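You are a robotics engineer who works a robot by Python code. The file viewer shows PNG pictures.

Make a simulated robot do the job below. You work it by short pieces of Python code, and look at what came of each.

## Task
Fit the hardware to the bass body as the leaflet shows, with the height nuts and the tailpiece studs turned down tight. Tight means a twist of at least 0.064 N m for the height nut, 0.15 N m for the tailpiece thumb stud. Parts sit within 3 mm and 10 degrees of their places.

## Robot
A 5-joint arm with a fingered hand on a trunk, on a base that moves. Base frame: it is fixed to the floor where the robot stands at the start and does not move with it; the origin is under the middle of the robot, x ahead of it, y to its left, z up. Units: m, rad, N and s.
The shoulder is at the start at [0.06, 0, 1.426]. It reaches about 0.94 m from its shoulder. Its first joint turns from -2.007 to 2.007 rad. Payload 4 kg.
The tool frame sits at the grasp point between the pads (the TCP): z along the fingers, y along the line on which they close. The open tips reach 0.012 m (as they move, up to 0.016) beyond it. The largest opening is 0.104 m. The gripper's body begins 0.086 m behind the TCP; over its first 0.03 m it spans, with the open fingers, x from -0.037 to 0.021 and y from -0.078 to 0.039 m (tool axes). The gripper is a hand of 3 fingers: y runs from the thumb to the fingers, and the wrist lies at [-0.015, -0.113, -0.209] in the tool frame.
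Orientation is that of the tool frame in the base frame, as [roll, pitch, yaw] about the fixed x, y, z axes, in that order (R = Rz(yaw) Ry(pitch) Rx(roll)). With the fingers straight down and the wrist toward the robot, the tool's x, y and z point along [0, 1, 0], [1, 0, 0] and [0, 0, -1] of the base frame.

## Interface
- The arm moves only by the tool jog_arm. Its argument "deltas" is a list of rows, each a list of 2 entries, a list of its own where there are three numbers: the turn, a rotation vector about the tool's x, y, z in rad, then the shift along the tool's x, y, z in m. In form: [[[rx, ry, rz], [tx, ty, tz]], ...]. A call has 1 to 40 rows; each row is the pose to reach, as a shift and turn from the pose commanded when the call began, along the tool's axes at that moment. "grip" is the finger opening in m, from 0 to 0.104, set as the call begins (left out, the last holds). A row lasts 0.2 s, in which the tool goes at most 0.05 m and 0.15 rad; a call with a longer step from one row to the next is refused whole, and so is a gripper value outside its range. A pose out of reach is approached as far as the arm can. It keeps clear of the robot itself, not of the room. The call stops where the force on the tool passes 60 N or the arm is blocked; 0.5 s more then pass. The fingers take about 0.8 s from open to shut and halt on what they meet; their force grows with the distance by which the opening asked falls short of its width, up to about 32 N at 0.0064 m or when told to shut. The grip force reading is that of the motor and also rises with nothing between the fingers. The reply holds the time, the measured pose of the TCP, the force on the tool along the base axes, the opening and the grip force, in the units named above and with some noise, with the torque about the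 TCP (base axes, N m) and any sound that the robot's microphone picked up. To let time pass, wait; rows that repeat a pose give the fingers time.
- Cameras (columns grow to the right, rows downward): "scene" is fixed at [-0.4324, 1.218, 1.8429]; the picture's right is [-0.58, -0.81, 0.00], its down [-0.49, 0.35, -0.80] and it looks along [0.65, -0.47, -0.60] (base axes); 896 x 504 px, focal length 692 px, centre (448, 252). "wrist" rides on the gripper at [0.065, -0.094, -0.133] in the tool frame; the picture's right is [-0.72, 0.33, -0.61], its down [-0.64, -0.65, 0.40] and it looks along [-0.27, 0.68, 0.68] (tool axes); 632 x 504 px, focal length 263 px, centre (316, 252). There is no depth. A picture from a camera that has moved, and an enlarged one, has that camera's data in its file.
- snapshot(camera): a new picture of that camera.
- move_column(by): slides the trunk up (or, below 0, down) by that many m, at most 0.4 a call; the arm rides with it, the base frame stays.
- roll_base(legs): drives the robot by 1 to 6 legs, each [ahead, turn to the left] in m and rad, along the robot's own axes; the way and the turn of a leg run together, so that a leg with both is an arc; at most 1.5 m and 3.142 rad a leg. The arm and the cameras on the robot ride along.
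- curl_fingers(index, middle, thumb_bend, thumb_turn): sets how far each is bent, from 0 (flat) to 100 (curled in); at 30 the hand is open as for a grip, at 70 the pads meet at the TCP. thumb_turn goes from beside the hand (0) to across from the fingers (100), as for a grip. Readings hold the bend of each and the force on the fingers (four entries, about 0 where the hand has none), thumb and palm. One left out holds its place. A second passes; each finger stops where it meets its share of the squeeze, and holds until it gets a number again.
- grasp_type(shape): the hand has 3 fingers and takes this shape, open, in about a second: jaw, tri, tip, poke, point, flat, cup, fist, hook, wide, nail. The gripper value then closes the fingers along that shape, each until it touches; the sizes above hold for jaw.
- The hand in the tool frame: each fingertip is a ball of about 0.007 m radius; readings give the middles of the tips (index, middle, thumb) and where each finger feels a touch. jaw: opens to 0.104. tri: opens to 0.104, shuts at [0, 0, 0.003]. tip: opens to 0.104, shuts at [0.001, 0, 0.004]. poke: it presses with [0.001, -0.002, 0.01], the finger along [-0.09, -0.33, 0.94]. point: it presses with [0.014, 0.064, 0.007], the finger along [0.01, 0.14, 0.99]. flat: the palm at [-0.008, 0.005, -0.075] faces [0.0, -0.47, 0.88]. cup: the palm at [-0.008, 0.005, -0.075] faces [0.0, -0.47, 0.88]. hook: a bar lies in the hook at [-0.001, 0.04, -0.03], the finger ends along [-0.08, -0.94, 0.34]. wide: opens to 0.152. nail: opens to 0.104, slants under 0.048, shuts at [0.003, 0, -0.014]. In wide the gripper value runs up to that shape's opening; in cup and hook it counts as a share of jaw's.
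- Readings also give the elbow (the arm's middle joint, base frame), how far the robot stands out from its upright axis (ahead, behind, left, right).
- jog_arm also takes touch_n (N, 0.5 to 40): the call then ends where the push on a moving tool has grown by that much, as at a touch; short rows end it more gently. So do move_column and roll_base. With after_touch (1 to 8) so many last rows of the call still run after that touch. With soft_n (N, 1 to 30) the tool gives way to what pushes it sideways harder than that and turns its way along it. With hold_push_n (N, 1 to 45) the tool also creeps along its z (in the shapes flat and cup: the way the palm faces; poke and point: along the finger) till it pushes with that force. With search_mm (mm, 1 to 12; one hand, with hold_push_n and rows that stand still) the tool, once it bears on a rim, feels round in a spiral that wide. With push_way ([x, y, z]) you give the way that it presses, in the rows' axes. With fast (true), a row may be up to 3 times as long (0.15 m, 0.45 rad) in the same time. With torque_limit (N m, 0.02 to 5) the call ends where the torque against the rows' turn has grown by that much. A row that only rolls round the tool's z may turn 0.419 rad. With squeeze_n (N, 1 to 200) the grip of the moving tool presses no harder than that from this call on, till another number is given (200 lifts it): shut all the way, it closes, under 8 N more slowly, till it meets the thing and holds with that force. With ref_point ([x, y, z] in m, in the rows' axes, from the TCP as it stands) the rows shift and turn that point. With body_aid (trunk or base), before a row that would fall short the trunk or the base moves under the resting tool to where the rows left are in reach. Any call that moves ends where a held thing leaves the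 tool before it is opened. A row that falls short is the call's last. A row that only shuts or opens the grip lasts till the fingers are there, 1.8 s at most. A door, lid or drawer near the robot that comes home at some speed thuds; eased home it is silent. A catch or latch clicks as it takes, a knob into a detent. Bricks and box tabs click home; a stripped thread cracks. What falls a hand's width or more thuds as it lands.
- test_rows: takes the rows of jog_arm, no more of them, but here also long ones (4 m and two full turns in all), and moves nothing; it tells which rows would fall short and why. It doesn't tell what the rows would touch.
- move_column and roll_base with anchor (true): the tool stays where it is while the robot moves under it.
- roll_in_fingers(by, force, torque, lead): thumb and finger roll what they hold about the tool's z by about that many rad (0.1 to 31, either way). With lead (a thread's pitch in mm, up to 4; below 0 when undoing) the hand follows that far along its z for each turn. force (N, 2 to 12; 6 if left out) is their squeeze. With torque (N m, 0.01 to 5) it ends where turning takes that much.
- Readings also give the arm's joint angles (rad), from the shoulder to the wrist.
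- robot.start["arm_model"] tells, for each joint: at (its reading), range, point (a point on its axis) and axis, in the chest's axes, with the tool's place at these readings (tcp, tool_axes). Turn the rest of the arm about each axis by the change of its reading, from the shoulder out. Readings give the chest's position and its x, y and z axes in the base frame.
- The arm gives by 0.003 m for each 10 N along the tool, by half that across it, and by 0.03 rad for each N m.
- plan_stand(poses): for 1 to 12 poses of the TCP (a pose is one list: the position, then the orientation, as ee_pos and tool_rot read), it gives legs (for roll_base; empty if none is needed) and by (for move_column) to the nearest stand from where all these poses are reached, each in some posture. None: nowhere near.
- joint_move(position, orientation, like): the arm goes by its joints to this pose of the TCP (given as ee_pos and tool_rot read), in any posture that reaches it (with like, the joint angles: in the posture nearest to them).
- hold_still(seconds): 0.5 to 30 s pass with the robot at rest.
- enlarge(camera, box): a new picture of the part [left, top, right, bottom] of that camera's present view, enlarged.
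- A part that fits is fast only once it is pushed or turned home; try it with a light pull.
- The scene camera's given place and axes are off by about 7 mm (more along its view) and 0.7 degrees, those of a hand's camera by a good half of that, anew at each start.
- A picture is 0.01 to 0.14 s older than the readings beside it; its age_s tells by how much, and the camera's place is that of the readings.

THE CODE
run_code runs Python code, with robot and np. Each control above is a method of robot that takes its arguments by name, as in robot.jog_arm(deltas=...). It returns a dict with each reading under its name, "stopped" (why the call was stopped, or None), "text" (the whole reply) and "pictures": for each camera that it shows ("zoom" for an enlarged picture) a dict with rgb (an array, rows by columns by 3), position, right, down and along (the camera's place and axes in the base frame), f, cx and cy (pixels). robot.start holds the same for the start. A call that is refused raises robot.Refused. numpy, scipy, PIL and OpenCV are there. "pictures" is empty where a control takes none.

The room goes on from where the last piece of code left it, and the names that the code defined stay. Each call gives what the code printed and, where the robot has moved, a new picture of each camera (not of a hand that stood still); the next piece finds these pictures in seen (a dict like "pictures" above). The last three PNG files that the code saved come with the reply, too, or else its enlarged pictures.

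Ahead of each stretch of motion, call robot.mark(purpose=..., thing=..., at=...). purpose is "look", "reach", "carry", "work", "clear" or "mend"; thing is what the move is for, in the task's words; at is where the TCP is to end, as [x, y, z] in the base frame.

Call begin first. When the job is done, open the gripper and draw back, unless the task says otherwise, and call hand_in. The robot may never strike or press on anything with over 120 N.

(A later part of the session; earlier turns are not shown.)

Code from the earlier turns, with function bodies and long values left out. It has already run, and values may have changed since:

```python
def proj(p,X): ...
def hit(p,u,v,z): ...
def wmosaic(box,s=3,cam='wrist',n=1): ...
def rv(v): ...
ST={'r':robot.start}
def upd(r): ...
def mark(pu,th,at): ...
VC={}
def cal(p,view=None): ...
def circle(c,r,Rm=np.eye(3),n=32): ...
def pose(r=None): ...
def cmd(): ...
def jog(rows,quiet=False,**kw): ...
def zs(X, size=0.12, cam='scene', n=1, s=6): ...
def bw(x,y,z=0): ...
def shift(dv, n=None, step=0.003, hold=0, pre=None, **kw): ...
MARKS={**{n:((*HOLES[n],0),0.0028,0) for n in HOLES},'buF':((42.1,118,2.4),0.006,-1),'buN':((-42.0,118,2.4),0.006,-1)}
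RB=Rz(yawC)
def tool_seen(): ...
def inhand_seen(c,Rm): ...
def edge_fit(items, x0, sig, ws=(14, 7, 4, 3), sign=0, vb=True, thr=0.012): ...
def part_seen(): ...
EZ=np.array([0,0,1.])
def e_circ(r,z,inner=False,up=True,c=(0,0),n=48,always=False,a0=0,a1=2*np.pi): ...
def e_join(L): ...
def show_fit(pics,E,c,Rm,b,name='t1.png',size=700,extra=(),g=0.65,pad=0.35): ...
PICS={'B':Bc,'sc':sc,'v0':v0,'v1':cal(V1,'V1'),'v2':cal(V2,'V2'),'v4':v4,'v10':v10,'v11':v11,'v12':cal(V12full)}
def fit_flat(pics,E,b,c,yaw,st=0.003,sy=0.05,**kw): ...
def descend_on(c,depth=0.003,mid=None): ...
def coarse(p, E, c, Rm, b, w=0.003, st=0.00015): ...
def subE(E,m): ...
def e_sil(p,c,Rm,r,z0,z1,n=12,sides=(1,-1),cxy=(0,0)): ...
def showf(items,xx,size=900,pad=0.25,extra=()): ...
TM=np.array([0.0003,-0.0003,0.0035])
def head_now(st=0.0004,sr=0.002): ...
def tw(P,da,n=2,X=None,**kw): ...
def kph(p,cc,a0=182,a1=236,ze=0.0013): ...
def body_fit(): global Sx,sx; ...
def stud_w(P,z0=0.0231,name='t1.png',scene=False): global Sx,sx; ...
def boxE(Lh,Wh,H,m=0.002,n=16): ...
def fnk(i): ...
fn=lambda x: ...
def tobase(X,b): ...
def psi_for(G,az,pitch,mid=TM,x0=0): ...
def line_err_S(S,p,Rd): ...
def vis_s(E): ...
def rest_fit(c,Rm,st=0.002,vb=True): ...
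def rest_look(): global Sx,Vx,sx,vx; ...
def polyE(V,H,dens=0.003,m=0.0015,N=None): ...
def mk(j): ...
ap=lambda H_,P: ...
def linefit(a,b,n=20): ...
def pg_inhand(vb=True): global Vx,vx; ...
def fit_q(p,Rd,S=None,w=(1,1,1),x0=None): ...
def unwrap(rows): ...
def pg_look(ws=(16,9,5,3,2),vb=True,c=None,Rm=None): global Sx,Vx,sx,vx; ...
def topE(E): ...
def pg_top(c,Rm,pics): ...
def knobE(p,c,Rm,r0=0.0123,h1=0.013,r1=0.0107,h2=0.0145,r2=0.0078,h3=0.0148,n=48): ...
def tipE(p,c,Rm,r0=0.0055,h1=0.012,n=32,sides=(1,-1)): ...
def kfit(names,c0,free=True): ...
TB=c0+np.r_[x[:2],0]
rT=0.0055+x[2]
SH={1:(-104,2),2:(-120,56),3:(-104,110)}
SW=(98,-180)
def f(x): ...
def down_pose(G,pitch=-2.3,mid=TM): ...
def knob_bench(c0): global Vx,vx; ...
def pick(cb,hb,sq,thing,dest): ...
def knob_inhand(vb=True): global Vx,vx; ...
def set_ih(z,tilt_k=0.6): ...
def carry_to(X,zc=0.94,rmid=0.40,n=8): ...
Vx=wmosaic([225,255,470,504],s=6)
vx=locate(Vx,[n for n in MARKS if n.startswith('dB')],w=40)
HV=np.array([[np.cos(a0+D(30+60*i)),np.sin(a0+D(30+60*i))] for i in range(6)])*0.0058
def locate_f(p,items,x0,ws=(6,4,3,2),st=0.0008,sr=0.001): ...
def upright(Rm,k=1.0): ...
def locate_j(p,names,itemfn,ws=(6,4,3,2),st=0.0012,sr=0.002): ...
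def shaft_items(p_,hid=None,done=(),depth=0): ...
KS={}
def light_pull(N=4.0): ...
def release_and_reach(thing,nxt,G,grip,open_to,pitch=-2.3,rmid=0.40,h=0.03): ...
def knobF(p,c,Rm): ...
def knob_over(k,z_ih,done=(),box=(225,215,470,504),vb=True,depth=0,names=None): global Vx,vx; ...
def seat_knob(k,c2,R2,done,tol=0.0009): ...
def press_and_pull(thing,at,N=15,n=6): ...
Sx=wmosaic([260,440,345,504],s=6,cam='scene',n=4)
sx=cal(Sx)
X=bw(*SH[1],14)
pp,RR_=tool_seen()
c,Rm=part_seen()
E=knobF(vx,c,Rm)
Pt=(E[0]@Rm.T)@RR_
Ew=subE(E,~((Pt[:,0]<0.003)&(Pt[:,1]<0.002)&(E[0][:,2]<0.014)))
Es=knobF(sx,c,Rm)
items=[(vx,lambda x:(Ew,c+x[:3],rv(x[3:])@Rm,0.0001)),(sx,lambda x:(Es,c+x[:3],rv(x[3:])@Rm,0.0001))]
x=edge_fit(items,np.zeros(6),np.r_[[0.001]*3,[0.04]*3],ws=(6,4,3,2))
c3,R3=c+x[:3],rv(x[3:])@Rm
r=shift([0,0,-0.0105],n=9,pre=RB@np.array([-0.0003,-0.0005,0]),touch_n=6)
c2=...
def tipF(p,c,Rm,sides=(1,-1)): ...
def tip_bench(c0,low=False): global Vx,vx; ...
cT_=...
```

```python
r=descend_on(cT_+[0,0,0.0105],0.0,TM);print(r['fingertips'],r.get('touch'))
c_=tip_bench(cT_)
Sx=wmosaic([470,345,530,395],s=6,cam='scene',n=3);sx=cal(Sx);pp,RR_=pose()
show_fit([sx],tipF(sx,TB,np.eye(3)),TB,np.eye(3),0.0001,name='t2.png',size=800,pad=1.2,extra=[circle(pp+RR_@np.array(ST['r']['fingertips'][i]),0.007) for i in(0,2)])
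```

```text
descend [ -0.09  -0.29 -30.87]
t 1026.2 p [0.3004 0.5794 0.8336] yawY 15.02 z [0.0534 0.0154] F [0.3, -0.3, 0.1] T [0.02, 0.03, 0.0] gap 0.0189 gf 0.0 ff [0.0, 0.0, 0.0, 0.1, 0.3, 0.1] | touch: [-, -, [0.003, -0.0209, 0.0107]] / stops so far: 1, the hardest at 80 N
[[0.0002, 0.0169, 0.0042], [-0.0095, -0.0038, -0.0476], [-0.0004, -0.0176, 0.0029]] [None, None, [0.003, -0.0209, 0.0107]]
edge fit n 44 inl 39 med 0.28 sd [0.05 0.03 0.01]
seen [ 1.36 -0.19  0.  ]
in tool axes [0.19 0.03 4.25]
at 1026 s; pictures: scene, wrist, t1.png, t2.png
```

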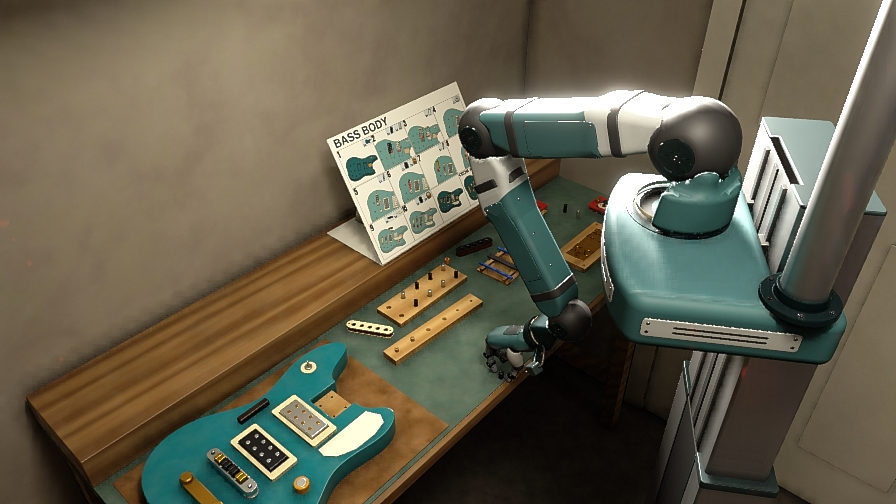

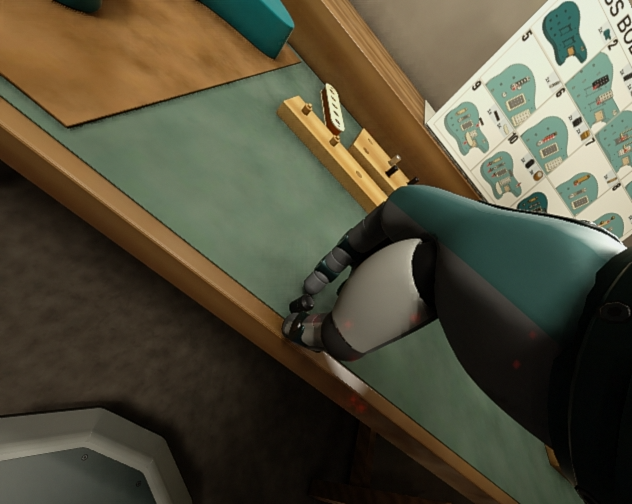

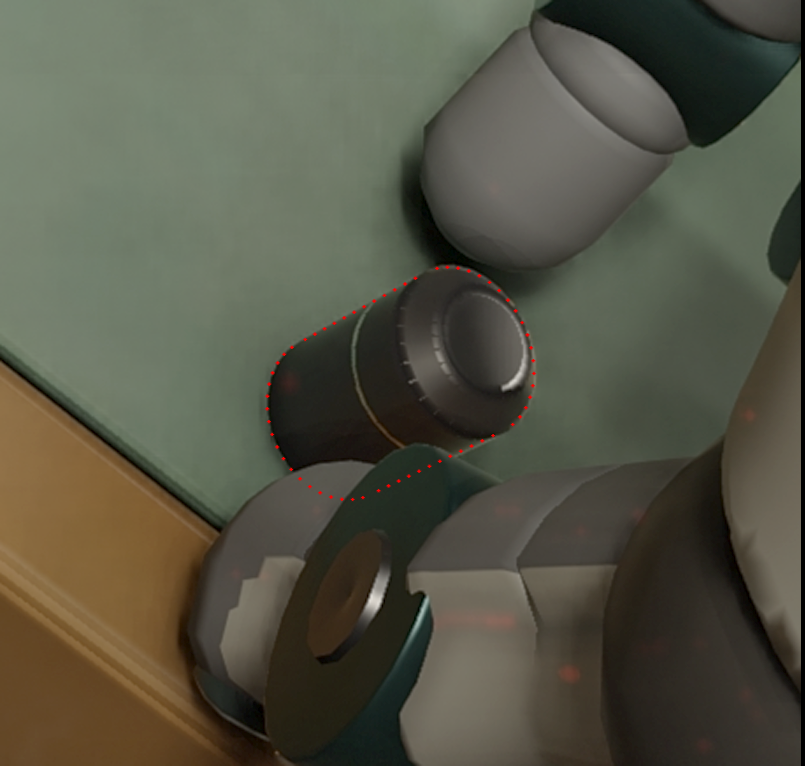

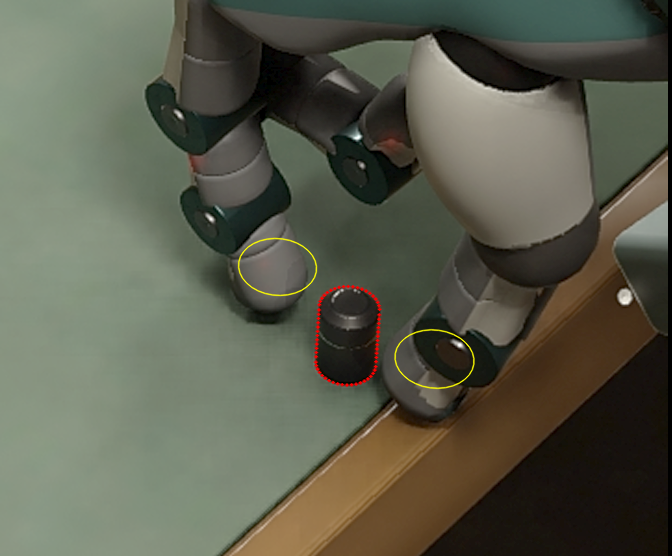

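```python
row=[[0,0,0],[0.0008,-0.0010,-0.0016]]
r=jog([row,row]);print(r['fingertips'],r.get('touch'))
if max(r['finger forces'])<0.25:
    r=jog([[[0,0,0],[0,0,0]]]*4,grip=0.0,squeeze_n=7);print(r['fingertips'],r.get('touch'))
c_=tip_bench(c_)
Sx=wmosaic([470,345,530,395],s=6,cam='scene',n=3);sx=cal(Sx);pp,RR_=pose()
show_fit([sx],tipF(sx,TB,np.eye(3)),TB,np.eye(3),0.0001,name='t2.png',size=800,pad=1.2)
```

```text
t 1026.7 p [0.3001 0.5808 0.8339] yawY 15.13 z [0.0531 0.0164] F [-0.8, 0.1, 0.8] T [-0.03, 0.01, 0.0] gap 0.0189 gf 0.1 ff [0.0, 0.0, 0.0, 0.1, 0.0, 0.0] | stops so far: 1, the hardest at 80 N
[[0.0002, 0.0169, 0.0042], [-0.0095, -0.0038, -0.0476], [-0.0004, -0.0176, 0.0029]] None
t 1028.6 p [0.3002 0.5808 0.8339] yawY 15.13 z [0.0531 0.0164] F [0.5, -0.7, -0.6] T [-0.03, 0.01, 0.0] gap 0.0071 gf 6.9 ff [6.6, 0.1, 0.0, 0.0, 6.6, 0.0] | mean force: [0.12, 0.06, 0.15] / touch: [[0.0013, 0.0041, 0.0039], -, [0.0, -0.006, 0.0028]] / stops so far: 1, the hardest at 80 N
[[0.0007, 0.0087, 0.005], [-0.0084, -0.0039, -0.057], [-0.0006, -0.0118, 0.0032]] [[0.0013, 0.0041, 0.0039], None, [0.0, -0.006, 0.0028]]
edge fit n 29 inl 25 med 0.45 sd [0.07 0.05 0.01]
seen [-1.49  1.9   0.  ]
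in tool axes [-0.05 -0.5   3.92]
at 1029 s; pictures: scene, wrist, t1.png, t2.png
```

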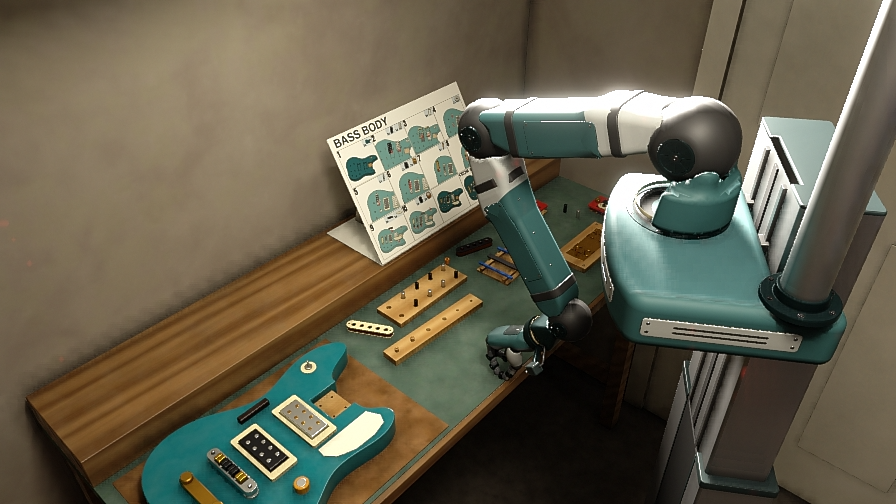

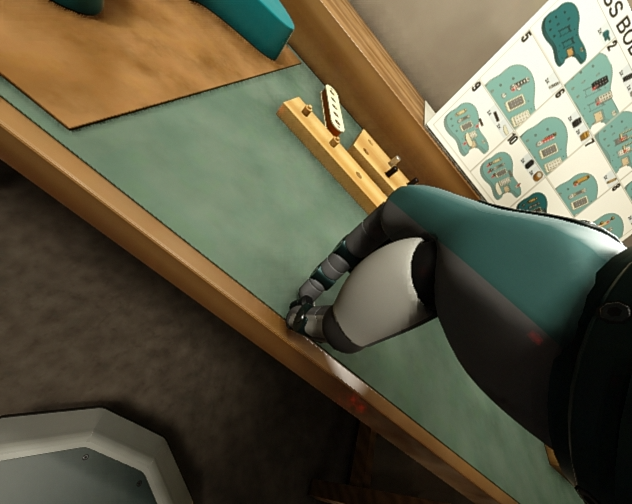

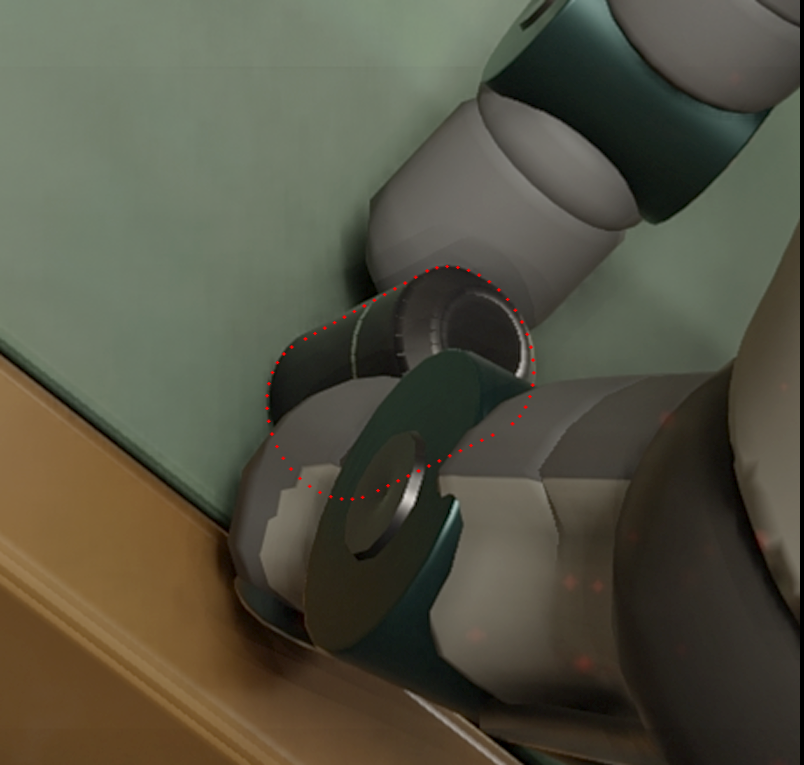

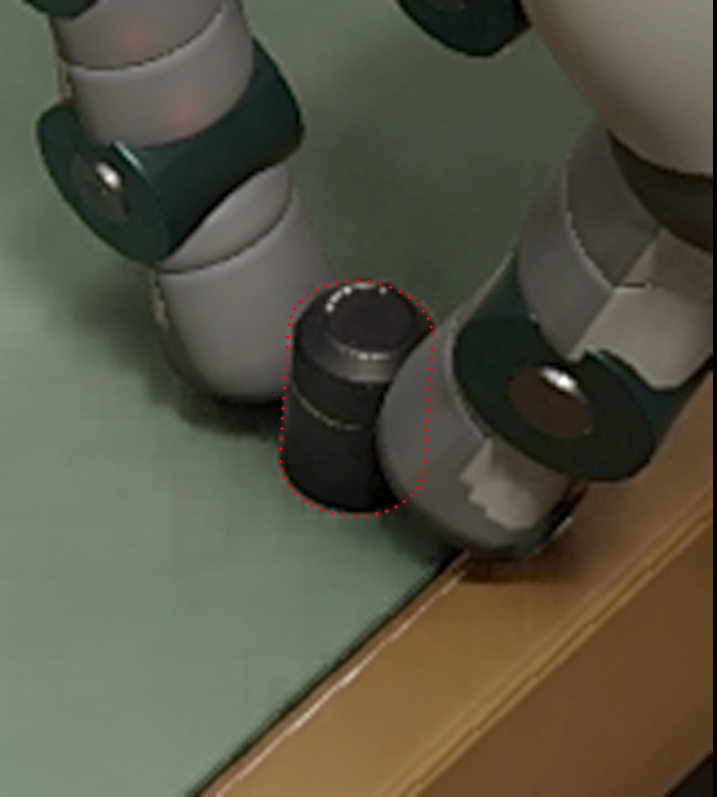

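```python
XS=bw(*SW,18.3)
mark('carry','switch tip',XS+[0,0,0.004]);p0,Rc=cmd();pp,RR_=pose();VC['now']=np.zeros(6)
inhand_seen(c_,np.eye(3));set_ih(0.0134,0.0)
r=jog([[[0,0,0],(Rc.T@np.array([0,0,z])).tolist()] for z in(0.003,0.009,0.02,0.035,0.05)]);print(r['fingertips'],r.get('touch'))
if not r['stopped'] and r['finger_gap']>0.004 and r['finger forces'][0]>3:
    ok=carry_to(XS+[0,0,0.007],zc=0.935,rmid=None,n=4)
    Sx=zs(XS,0.08,n=4);sx=cal(Sx);Vx=wmosaic([235,255,340,360],s=6,n=2);vx=cal(Vx)
    c,Rm=part_seen()
    show_fit([vx,sx],tipF(vx,c,Rm),c,Rm,0.0001,size=900,pad=1.2,extra=[circle(XS,0.0018),circle(bw(*SW,0.5),0.015)])
```

```text
in hand (seen) mm [-0.08 -1.06 14.21] [ 3.07 -0.56 15.14] lag mm [ 1.07  0.04 -0.24]
in hand [ 0.28 -1.57 13.4 ] [0.1454 3.107 ]
t 1030.1 p [0.298  0.5787 0.8843] yawY 15.13 z [0.0531 0.0164] F [0.6, -0.4, -0.2] T [-0.02, 0.0, -0.02] gap 0.0071 gf 7.3 ff [6.5, 0.1, 0.1, 0.0, 6.5, 0.0] | touch: [[0.001, 0.0038, 0.0037], -, [0.0005, -0.0067, 0.0033]] / stops so far: 1, the hardest at 80 N
[[0.0007, 0.0087, 0.005], [-0.0074, -0.0031, -0.0581], [-0.0006, -0.0118, 0.0032]] [[0.001, 0.0038, 0.0037], None, [0.0005, -0.0067, 0.0033]]
aim [0.5012 0.8986 0.9031] [-3.1088  0.2257] res 9.12772273570783e-11
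12 every row is in reach
fingertips at the last pose, as now bent (base frame): [[0.507, 0.905, 0.9], [0.502, 0.889, 0.961], [0.492, 0.891, 0.9]] [[0.43, 0.49], [0.51, 0.53], [0.58, 0.59], [0.65, 0.66], [0.7, 0.75], [0.7, 0.75]]
t 1032.9 p [0.5003 0.8995 0.9037] yawY 39.99 z [0.0369 0.0362] F [0.2, -0.2, 0.8] T [-0.01, -0.04, -0.02] gap 0.0071 gf 7.3 ff [6.4, 0.1, 0.0, 0.0, 6.4, 0.0] | touch: [[0.0011, 0.0035, 0.0046], -, [-0.0002, -0.0069, 0.0043]] / stops so far: 1, the hardest at 80 N
[[0.0007, 0.0087, 0.005], [-0.0074, -0.0031, -0.0581], [-0.0006, -0.0118, 0.0032]] [[0.0011, 0.0035, 0.0046], None, [-0.0002, -0.0069, 0.0043]]
at 1033 s; pictures: scene, wrist, t1.png
```

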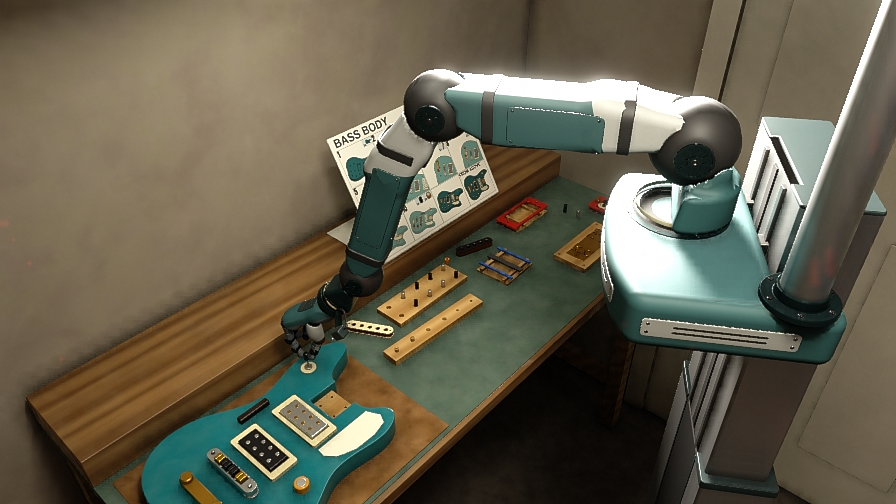

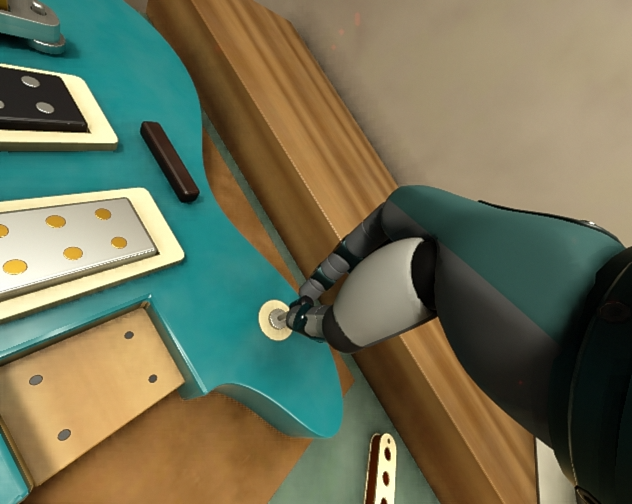

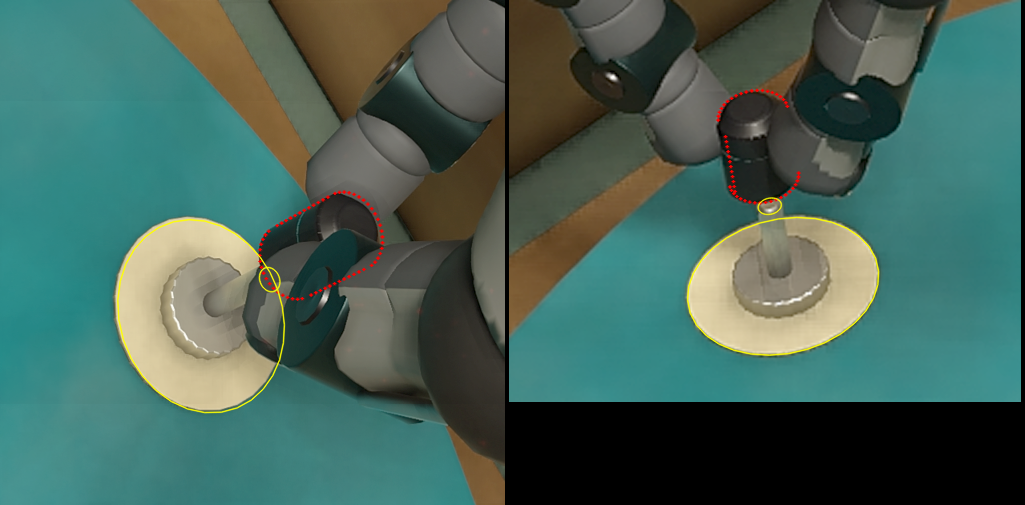

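```python
def swE(p,X,rw=0.015,rl=0.0019,ztop=0.014):
    return e_join([e_circ(rw,0.0006,n=60,always=True),e_sil(p,X,np.eye(3),rl,0.005,ztop,n=12)])
X0=bw(*SW,0);Sx=zs(XS,0.08,n=6);sx=cal(Sx)
x=edge_fit([(sx,lambda x:(swE(sx,X0,0.015+x[2],0.0019+x[3]),X0+np.r_[x[:2],0],np.eye(3),0.00005))],np.zeros(4),np.r_[0.001,0.001,0.0005,0.0005],ws=(4,3,2));print(RB.T@np.r_[x[:2],0]*1000,x[2:]*1000)
XW=X0+np.r_[x[:2],0];rw_,rl_=0.015+x[2],0.0019+x[3];XS=XW+[0,0,0.0183]
def tip_over(vb=True,ztop=0.011,washer=True):
    global Vx,vx,Sx,sx
    Vx=wmosaic([20,195,345,365],s=6,n=1);Sx=zs(XS,0.08,n=4);sx=cal(Sx)
    def itf(q):
        E=swE(q,XW,rw_,rl_,ztop);v=(q['position']-XW)[:2];v/=np.linalg.norm(v);E=subE(E,E[0][:,:2]@v>-0.003);return [(E,XW,np.eye(3),0.00005)]
    vx,it=locate_j(Vx,[n for n in MARKS if n.startswith('dN')],itf,ws=(10,6,4,3,2))
    c,Rm=part_seen();print('by hand',np.round(RB.T@(c-XS)*1000,2));pp,RR_=tool_seen()
    def vis(p_,fn):
        E=tipF(p_,c,Rm);Pt=(E[0]@Rm.T)@RR_;return subE(E,fn(Pt,E[0]))
    Ew=vis(vx,lambda Pt,P:(Pt[:,0]*0.8+Pt[:,1]*0.55>0.001)|((P[:,2]>0.0135)&(Pt[:,1]>0.0015)))
    Es=vis(sx,lambda Pt,P:((Pt[:,1]>-0.003)|(P[:,2]>0.0135)&(Pt[:,0]<-0.001)))
    items=[(vx,lambda x:(Ew,c+x[:3],rv(x[3:])@Rm,0.0001)),(sx,lambda x:(Es,c+x[:3],rv(x[3:])@Rm,0.0001))]
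    x=edge_fit(items,np.zeros(6),np.r_[[0.001]*3,[0.05]*3],ws=(10,6,4,3,2),sign=1);c3,R3=c+x[:3],rv(x[3:])@Rm
    inhand_seen(c3,R3);print('tip bottom from lever top',np.round(RB.T@(c3-XS)*1000,2),'tilt',np.round(np.degrees(RB.T@R3[:,2])[:2],1))
    showf(items,x,size=900,pad=1.0,extra=[circle(XS,0.0018),circle(XW+[0,0,0.0006],rw_)]);return c3,R3
c3,R3=tip_over()
```

```text
edge fit n 75 inl 75 med 0.12 sd [0.09 0.06 0.05 0.08]
[ 0.1826 -0.0789  0.    ] [0.0291 0.0657]
  locate [ 0.83 -0.16 -0.2   0.19  1.02 -2.58] n 52 inl 51 med 0.27 marks 4 1.0
by hand [-0.89  0.49  7.45]
edge fit n 71 inl 62 med 0.38 sd [ 0.19  0.07  0.23 10.81 20.1  50.12]
in hand (seen) mm [-0.27 -0.52 15.08] [ 1.23 -0.52  0.08] lag mm [-0.66  0.4   0.45]
tip bottom from lever top [0.37 0.49 5.82] tilt [-1.7 -0.5]
at 1033 s; pictures: t1.png
```

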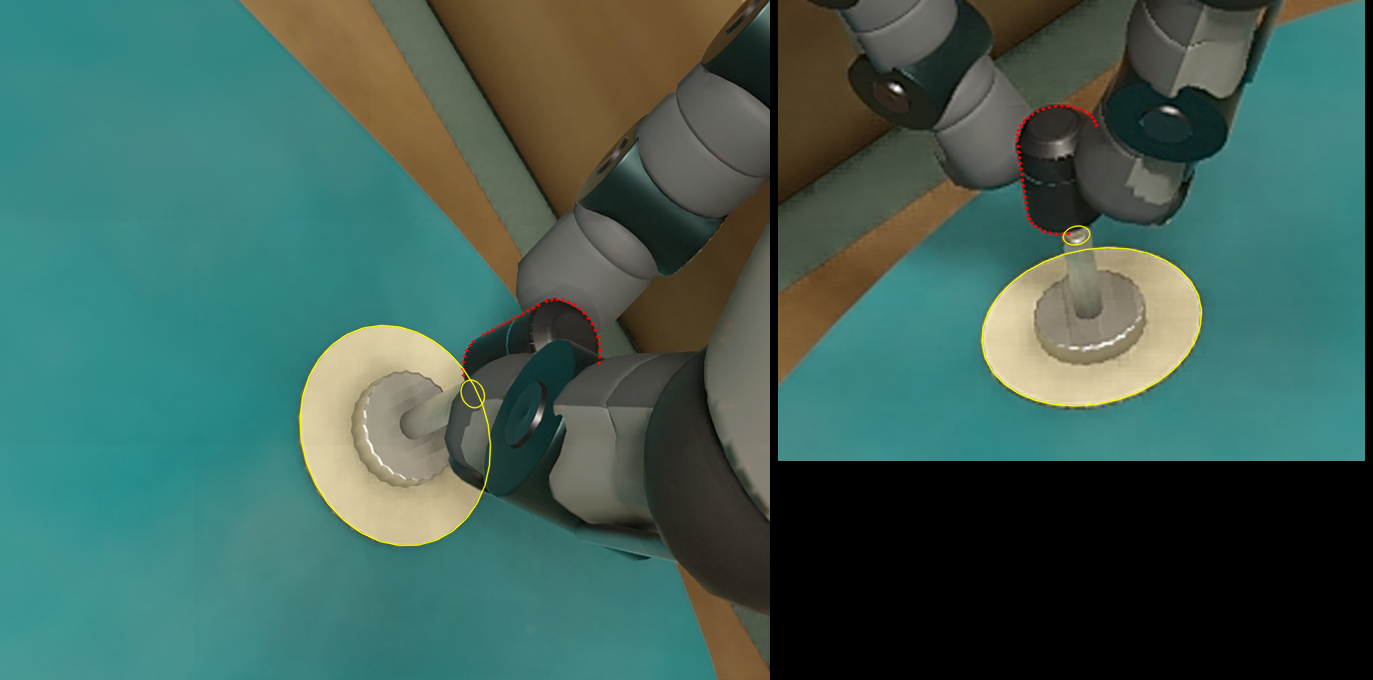

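```python
e=c3-XS;shift([0,0,0.0013-e[2]],n=2,pre=np.r_[-e[:2]*0.6,0]);c3,R3=tip_over(ztop=0.009)
```

```text
t 1033.5 p [0.5014 0.8976 0.8997] yawY 39.94 z [0.0391 0.0367] F [0.3, -0.5, 0.5] T [-0.01, -0.02, -0.01] gap 0.0071 gf 7.3 ff [6.4, 0.0, 0.0, 0.0, 6.5, 0.0] | touch: [[0.0004, 0.0045, 0.0035], -, [-0.0002, -0.0057, 0.0035]] / stops so far: 1, the hardest at 80 N
  locate [ 1.01  0.45 -0.1   0.14  0.67 -3.01] n 45 inl 44 med 0.32 marks 4 0.9
by hand [ 0.32 -0.42  1.27]
edge fit n 67 inl 62 med 0.35 sd [ 0.19  0.07  0.22 10.31 18.37 49.98]
in hand (seen) mm [-0.26 -0.57 15.02] [ 1.01 -0.71  0.09] lag mm [-0.5  -0.24  0.42]
tip bottom from lever top [ 0.26 -0.44  1.33] tilt [-2.  -0.5]
at 1033 s; pictures: scene, wrist, t1.png
```

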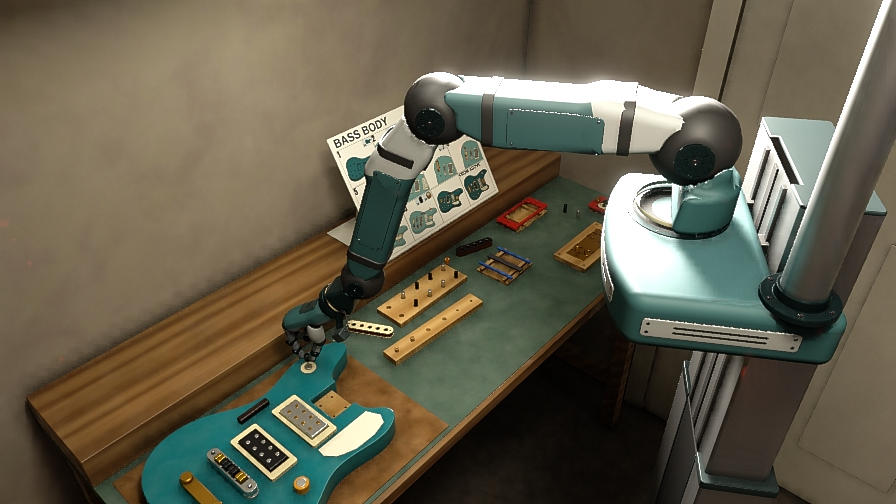

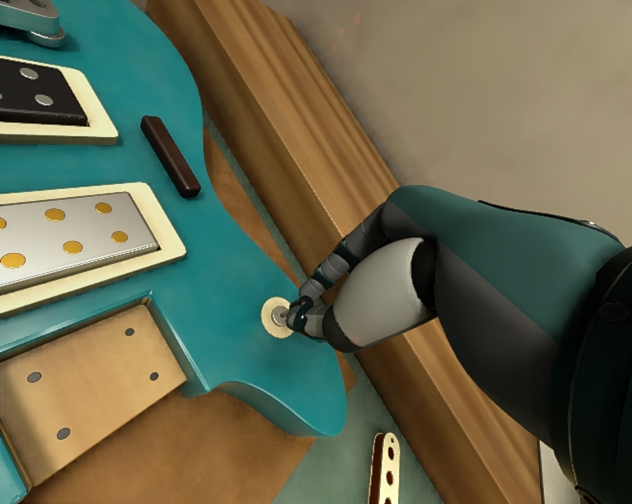

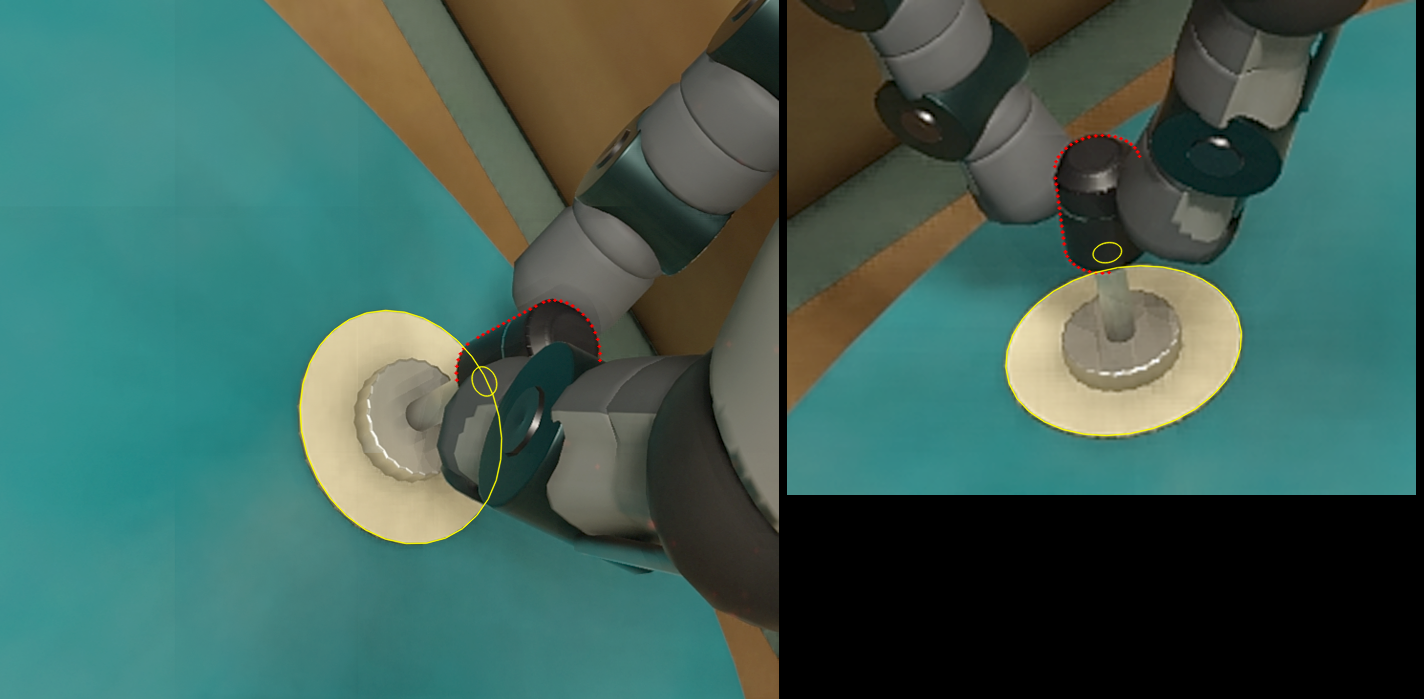

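```python
r=shift([0,0,-0.0105],n=12,pre=RB@np.array([-0.00015,0.00025,0]),touch_n=2.5);print(r['fingertips'],r.get('touch'))
c3,R3=tip_over(ztop=0.006)
```

```text
t 1035.4 p [0.502  0.8986 0.8951] yawY 39.93 z [0.0379 0.0382] F [0.5, 0.0, 0.5] T [0.01, 0.03, 0.0] gap 0.0073 gf 7.2 ff [6.5, 0.0, 0.0, 0.0, 6.8, 0.0] STOPPED: stopped in row 7: the force on the tool changed by as much as was asked; the commanded pose now lies on the row's line, as far along as the tool got | touch: [[0.0014, 0.0044, 0.0038], -, [0.0006, -0.0067, 0.0036]] / stops so far: 1, the hardest at 80 N / stopped in row 7: the force on the tool changed by as much as was asked; the commanded pose now lies on the row's line, as far along as the tool got
[[0.0007, 0.0087, 0.005], [-0.0074, -0.0031, -0.0581], [-0.0006, -0.0118, 0.0032]] [[0.0014, 0.0044, 0.0038], None, [0.0006, -0.0067, 0.0036]]
  locate [ 0.38 -0.19  0.12  0.42  0.75 -2.28] n 46 inl 46 med 0.17 marks 4 0.2
by hand [ 0.3  -0.14 -2.28]
edge fit n 69 inl 59 med 0.27 sd [ 0.18  0.07  0.21  9.74 21.05 49.99]
in hand (seen) mm [-0.01 -0.82 14.88] [ 2.35 -0.12  0.14] lag mm [-0.41 -0.47 -0.04]
tip bottom from lever top [-0.03 -0.03 -2.16] tilt [-0.6 -0.5]
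at 1035 s; pictures: scene, wrist, t1.png
```

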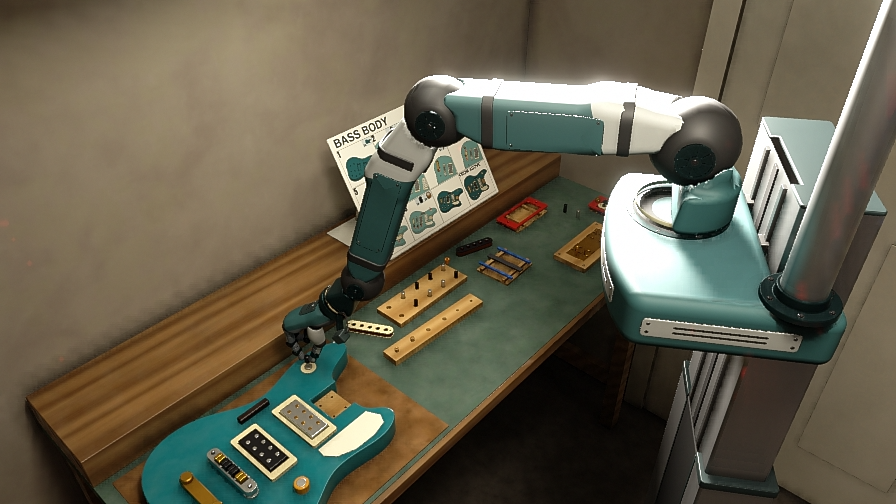

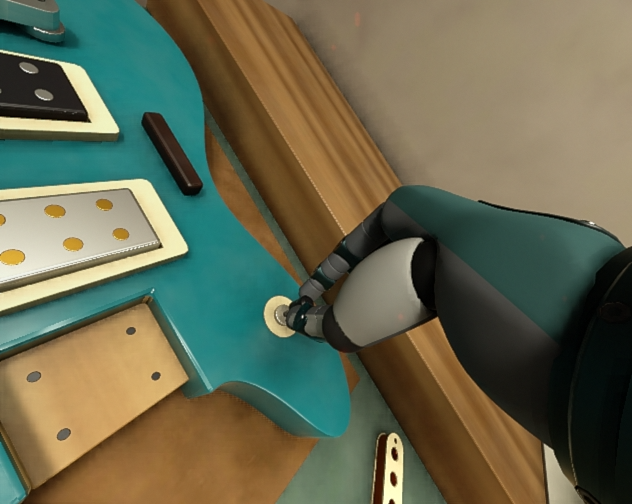

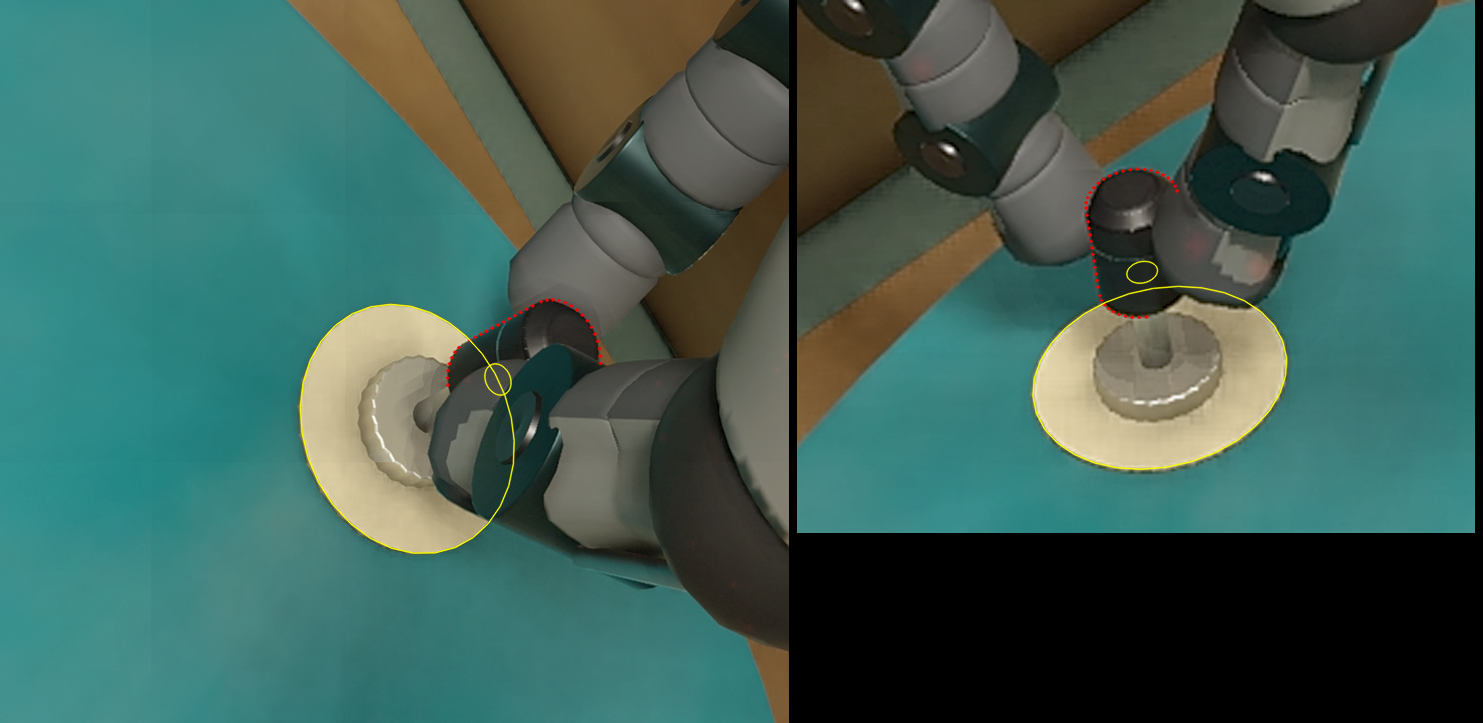

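```python
r=shift([0,0,-0.0075],n=7,touch_n=5);print(r['fingertips'],r.get('touch'))
c3,R3=tip_over(ztop=0.0052)
```

```text
t 1037.4 p [0.5001 0.9    0.8919] yawY 39.93 z [0.0379 0.0382] F [-0.8, 0.7, 2.5] T [-0.02, 0.03, -0.01] gap 0.0074 gf 7.0 ff [7.1, 0.0, 0.0, 0.0, 7.2, 0.0] STOPPED: stopped in row 7: the force on the tool changed by as much as was asked; the commanded pose now lies on the row's line, as far along as the tool got | touch: [[0.0008, 0.0048, 0.0043], -, [-0.0001, -0.0053, 0.0029]] / stops so far: 1, the hardest at 80 N / stopped in row 7: the force on the tool changed by as much as was asked; the commanded pose now lies on the row's line, as far along as the tool got
[[0.0007, 0.0087, 0.005], [-0.0074, -0.0031, -0.0581], [-0.0006, -0.0118, 0.0032]] [[0.0008, 0.0048, 0.0043], None, [-0.0001, -0.0053, 0.0029]]
  locate [ 0.38  0.22 -0.23  0.24  0.88 -1.93] n 45 inl 44 med 0.21 marks 4 1.0
by hand [-0.28  0.25 -5.16]
edge fit n 72 inl 71 med 0.38 sd [ 0.19  0.1   0.22 11.93 19.07 51.3 ]
in hand (seen) mm [-0.39 -0.68 13.83] [ 3.15 -1.74  0.38] lag mm [-0.32 -0.23  1.32]
tip bottom from lever top [-0.04 -0.06 -4.11] tilt [-0.6  1.4]
at 1037 s; pictures: scene, wrist, t1.png
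```

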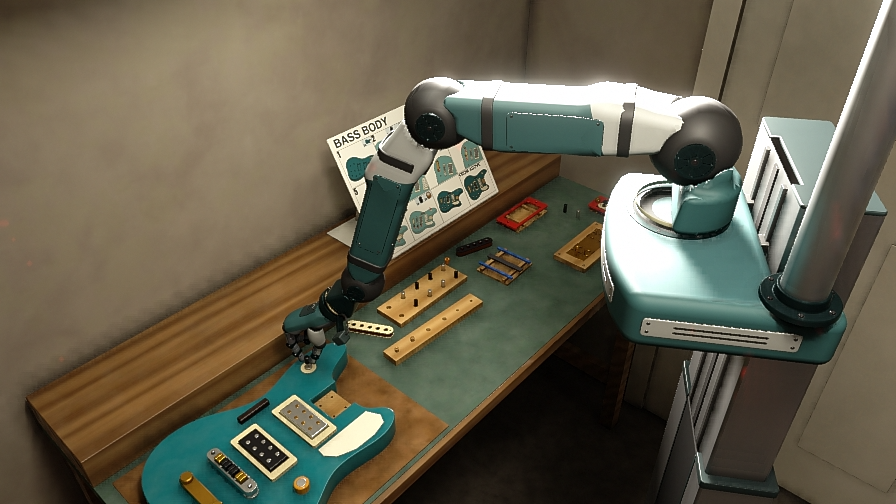

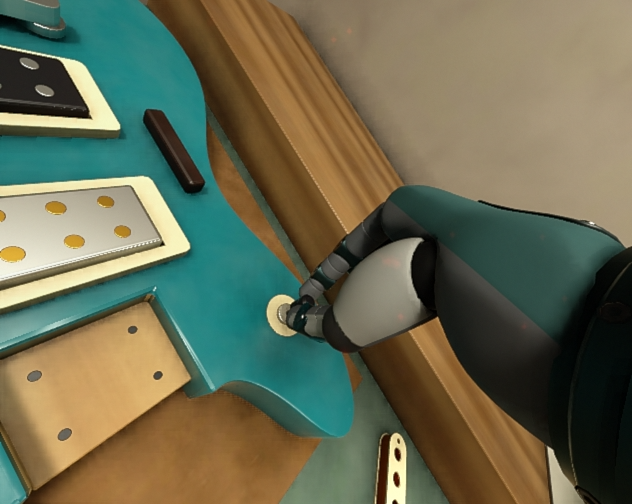

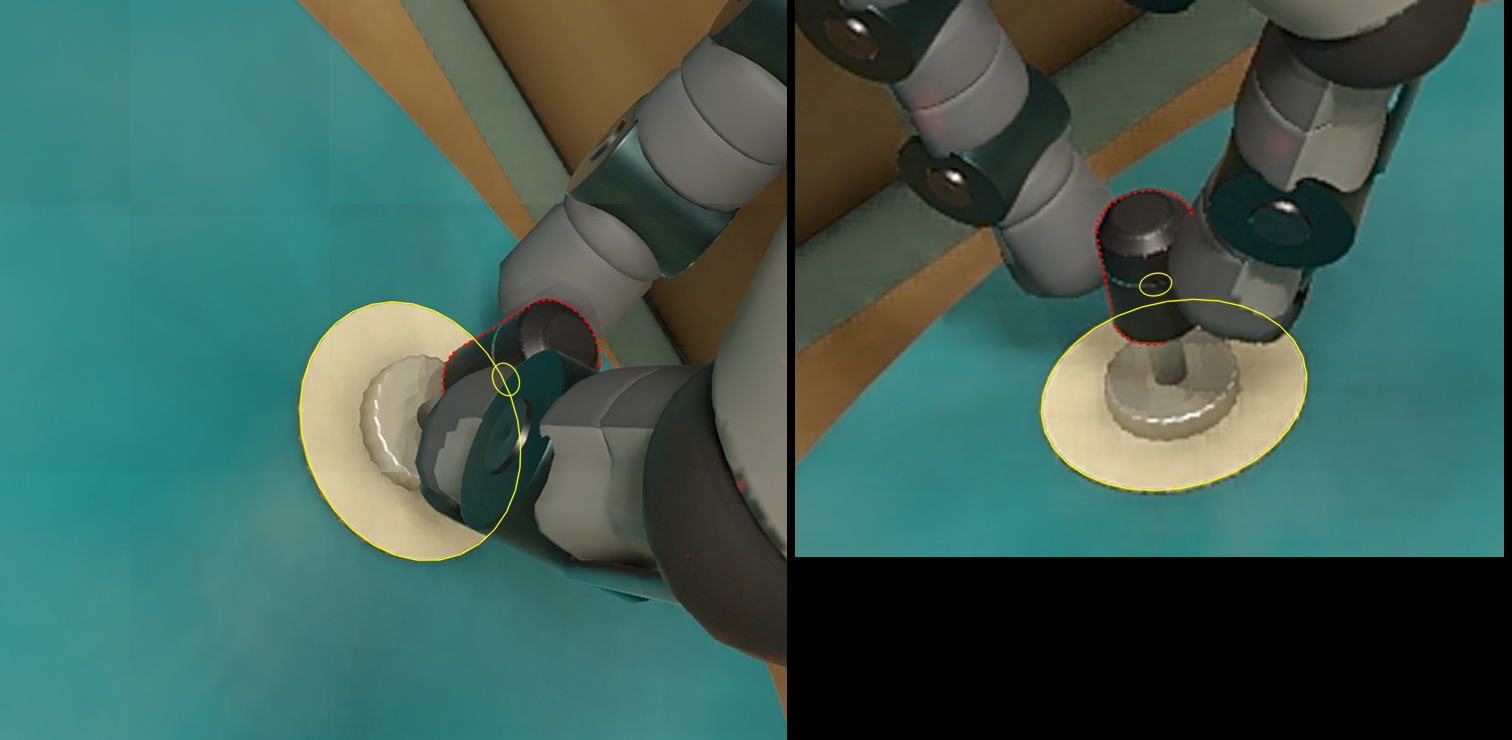

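```python
mark('work','switch tip',XS+[0,0,0.004])
r=jog([[[0,0,0],[0,0,0]]]*2,grip=0.0,squeeze_n=14)
if not r['stopped']:
    p0,Rc=cmd();r=jog([[[0,0,0],[0,0,0]]]*8,hold_push_n=15,push_way=(Rc.T@-EZ).tolist());print(r['fingertips'],r.get('touch'))
t_,Q=ST['ih'];ST['ih']=(t_-[0,0,0.001],Q)
c3,R3=tip_over(ztop=0.0051)
```

```text
t 1037.9 p [0.4999 0.8999 0.8918] yawY 39.93 z [0.0379 0.0382] F [-0.5, -0.1, 1.7] T [0.03, 0.01, 0.01] gap 0.0078 gf 13.9 ff [13.0, 0.0, 0.1, 0.0, 13.9, 0.0] | mean force: [0.03, -0.1, 2.4] / touch: [[0.0004, 0.005, 0.0043], -, [0.0001, -0.0064, 0.0037]] / stops so far: 1, the hardest at 80 N
t 1039.7 p [0.4993 0.8995 0.8817] yawY 40.04 z [0.0402 0.0416] F [-1.9, -1.3, 10.5] T [0.01, -0.01, 0.01] gap 0.0079 gf 13.7 ff [13.7, 0.0, 0.0, 0.0, 15.9, 0.0] | mean force: [-1.41, -1.35, 7.77] / touch: [[0.0009, 0.0045, 0.0027], -, [-0.0003, -0.0059, 0.0029]] / heard: snap / stops so far: 1, the hardest at 80 N
[[0.0007, 0.0087, 0.005], [-0.0082, -0.0017, -0.0579], [0.0, -0.0106, 0.0017]] [[0.0009, 0.0045, 0.0027], None, [-0.0003, -0.0059, 0.0029]]
  locate [-0.11 -0.37  1.1   0.26  1.15 -3.57] n 43 inl 38 med 0.68 marks 2 1.1
by hand [ -0.28  -0.25 -13.34]
edge fit n 70 inl 66 med 0.36 sd [ 0.21  0.1   0.2   9.62 20.42 51.08]
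in hand (seen) mm [-0.8  -0.03  9.31] [ 5.02 -1.35  0.62] lag mm [-0.76 -0.93  5.57]
tip bottom from lever top [ 0.3  -0.44 -9.78] tilt [1.2 1.7]
at 1040 s; pictures: scene, wrist, t1.png
```

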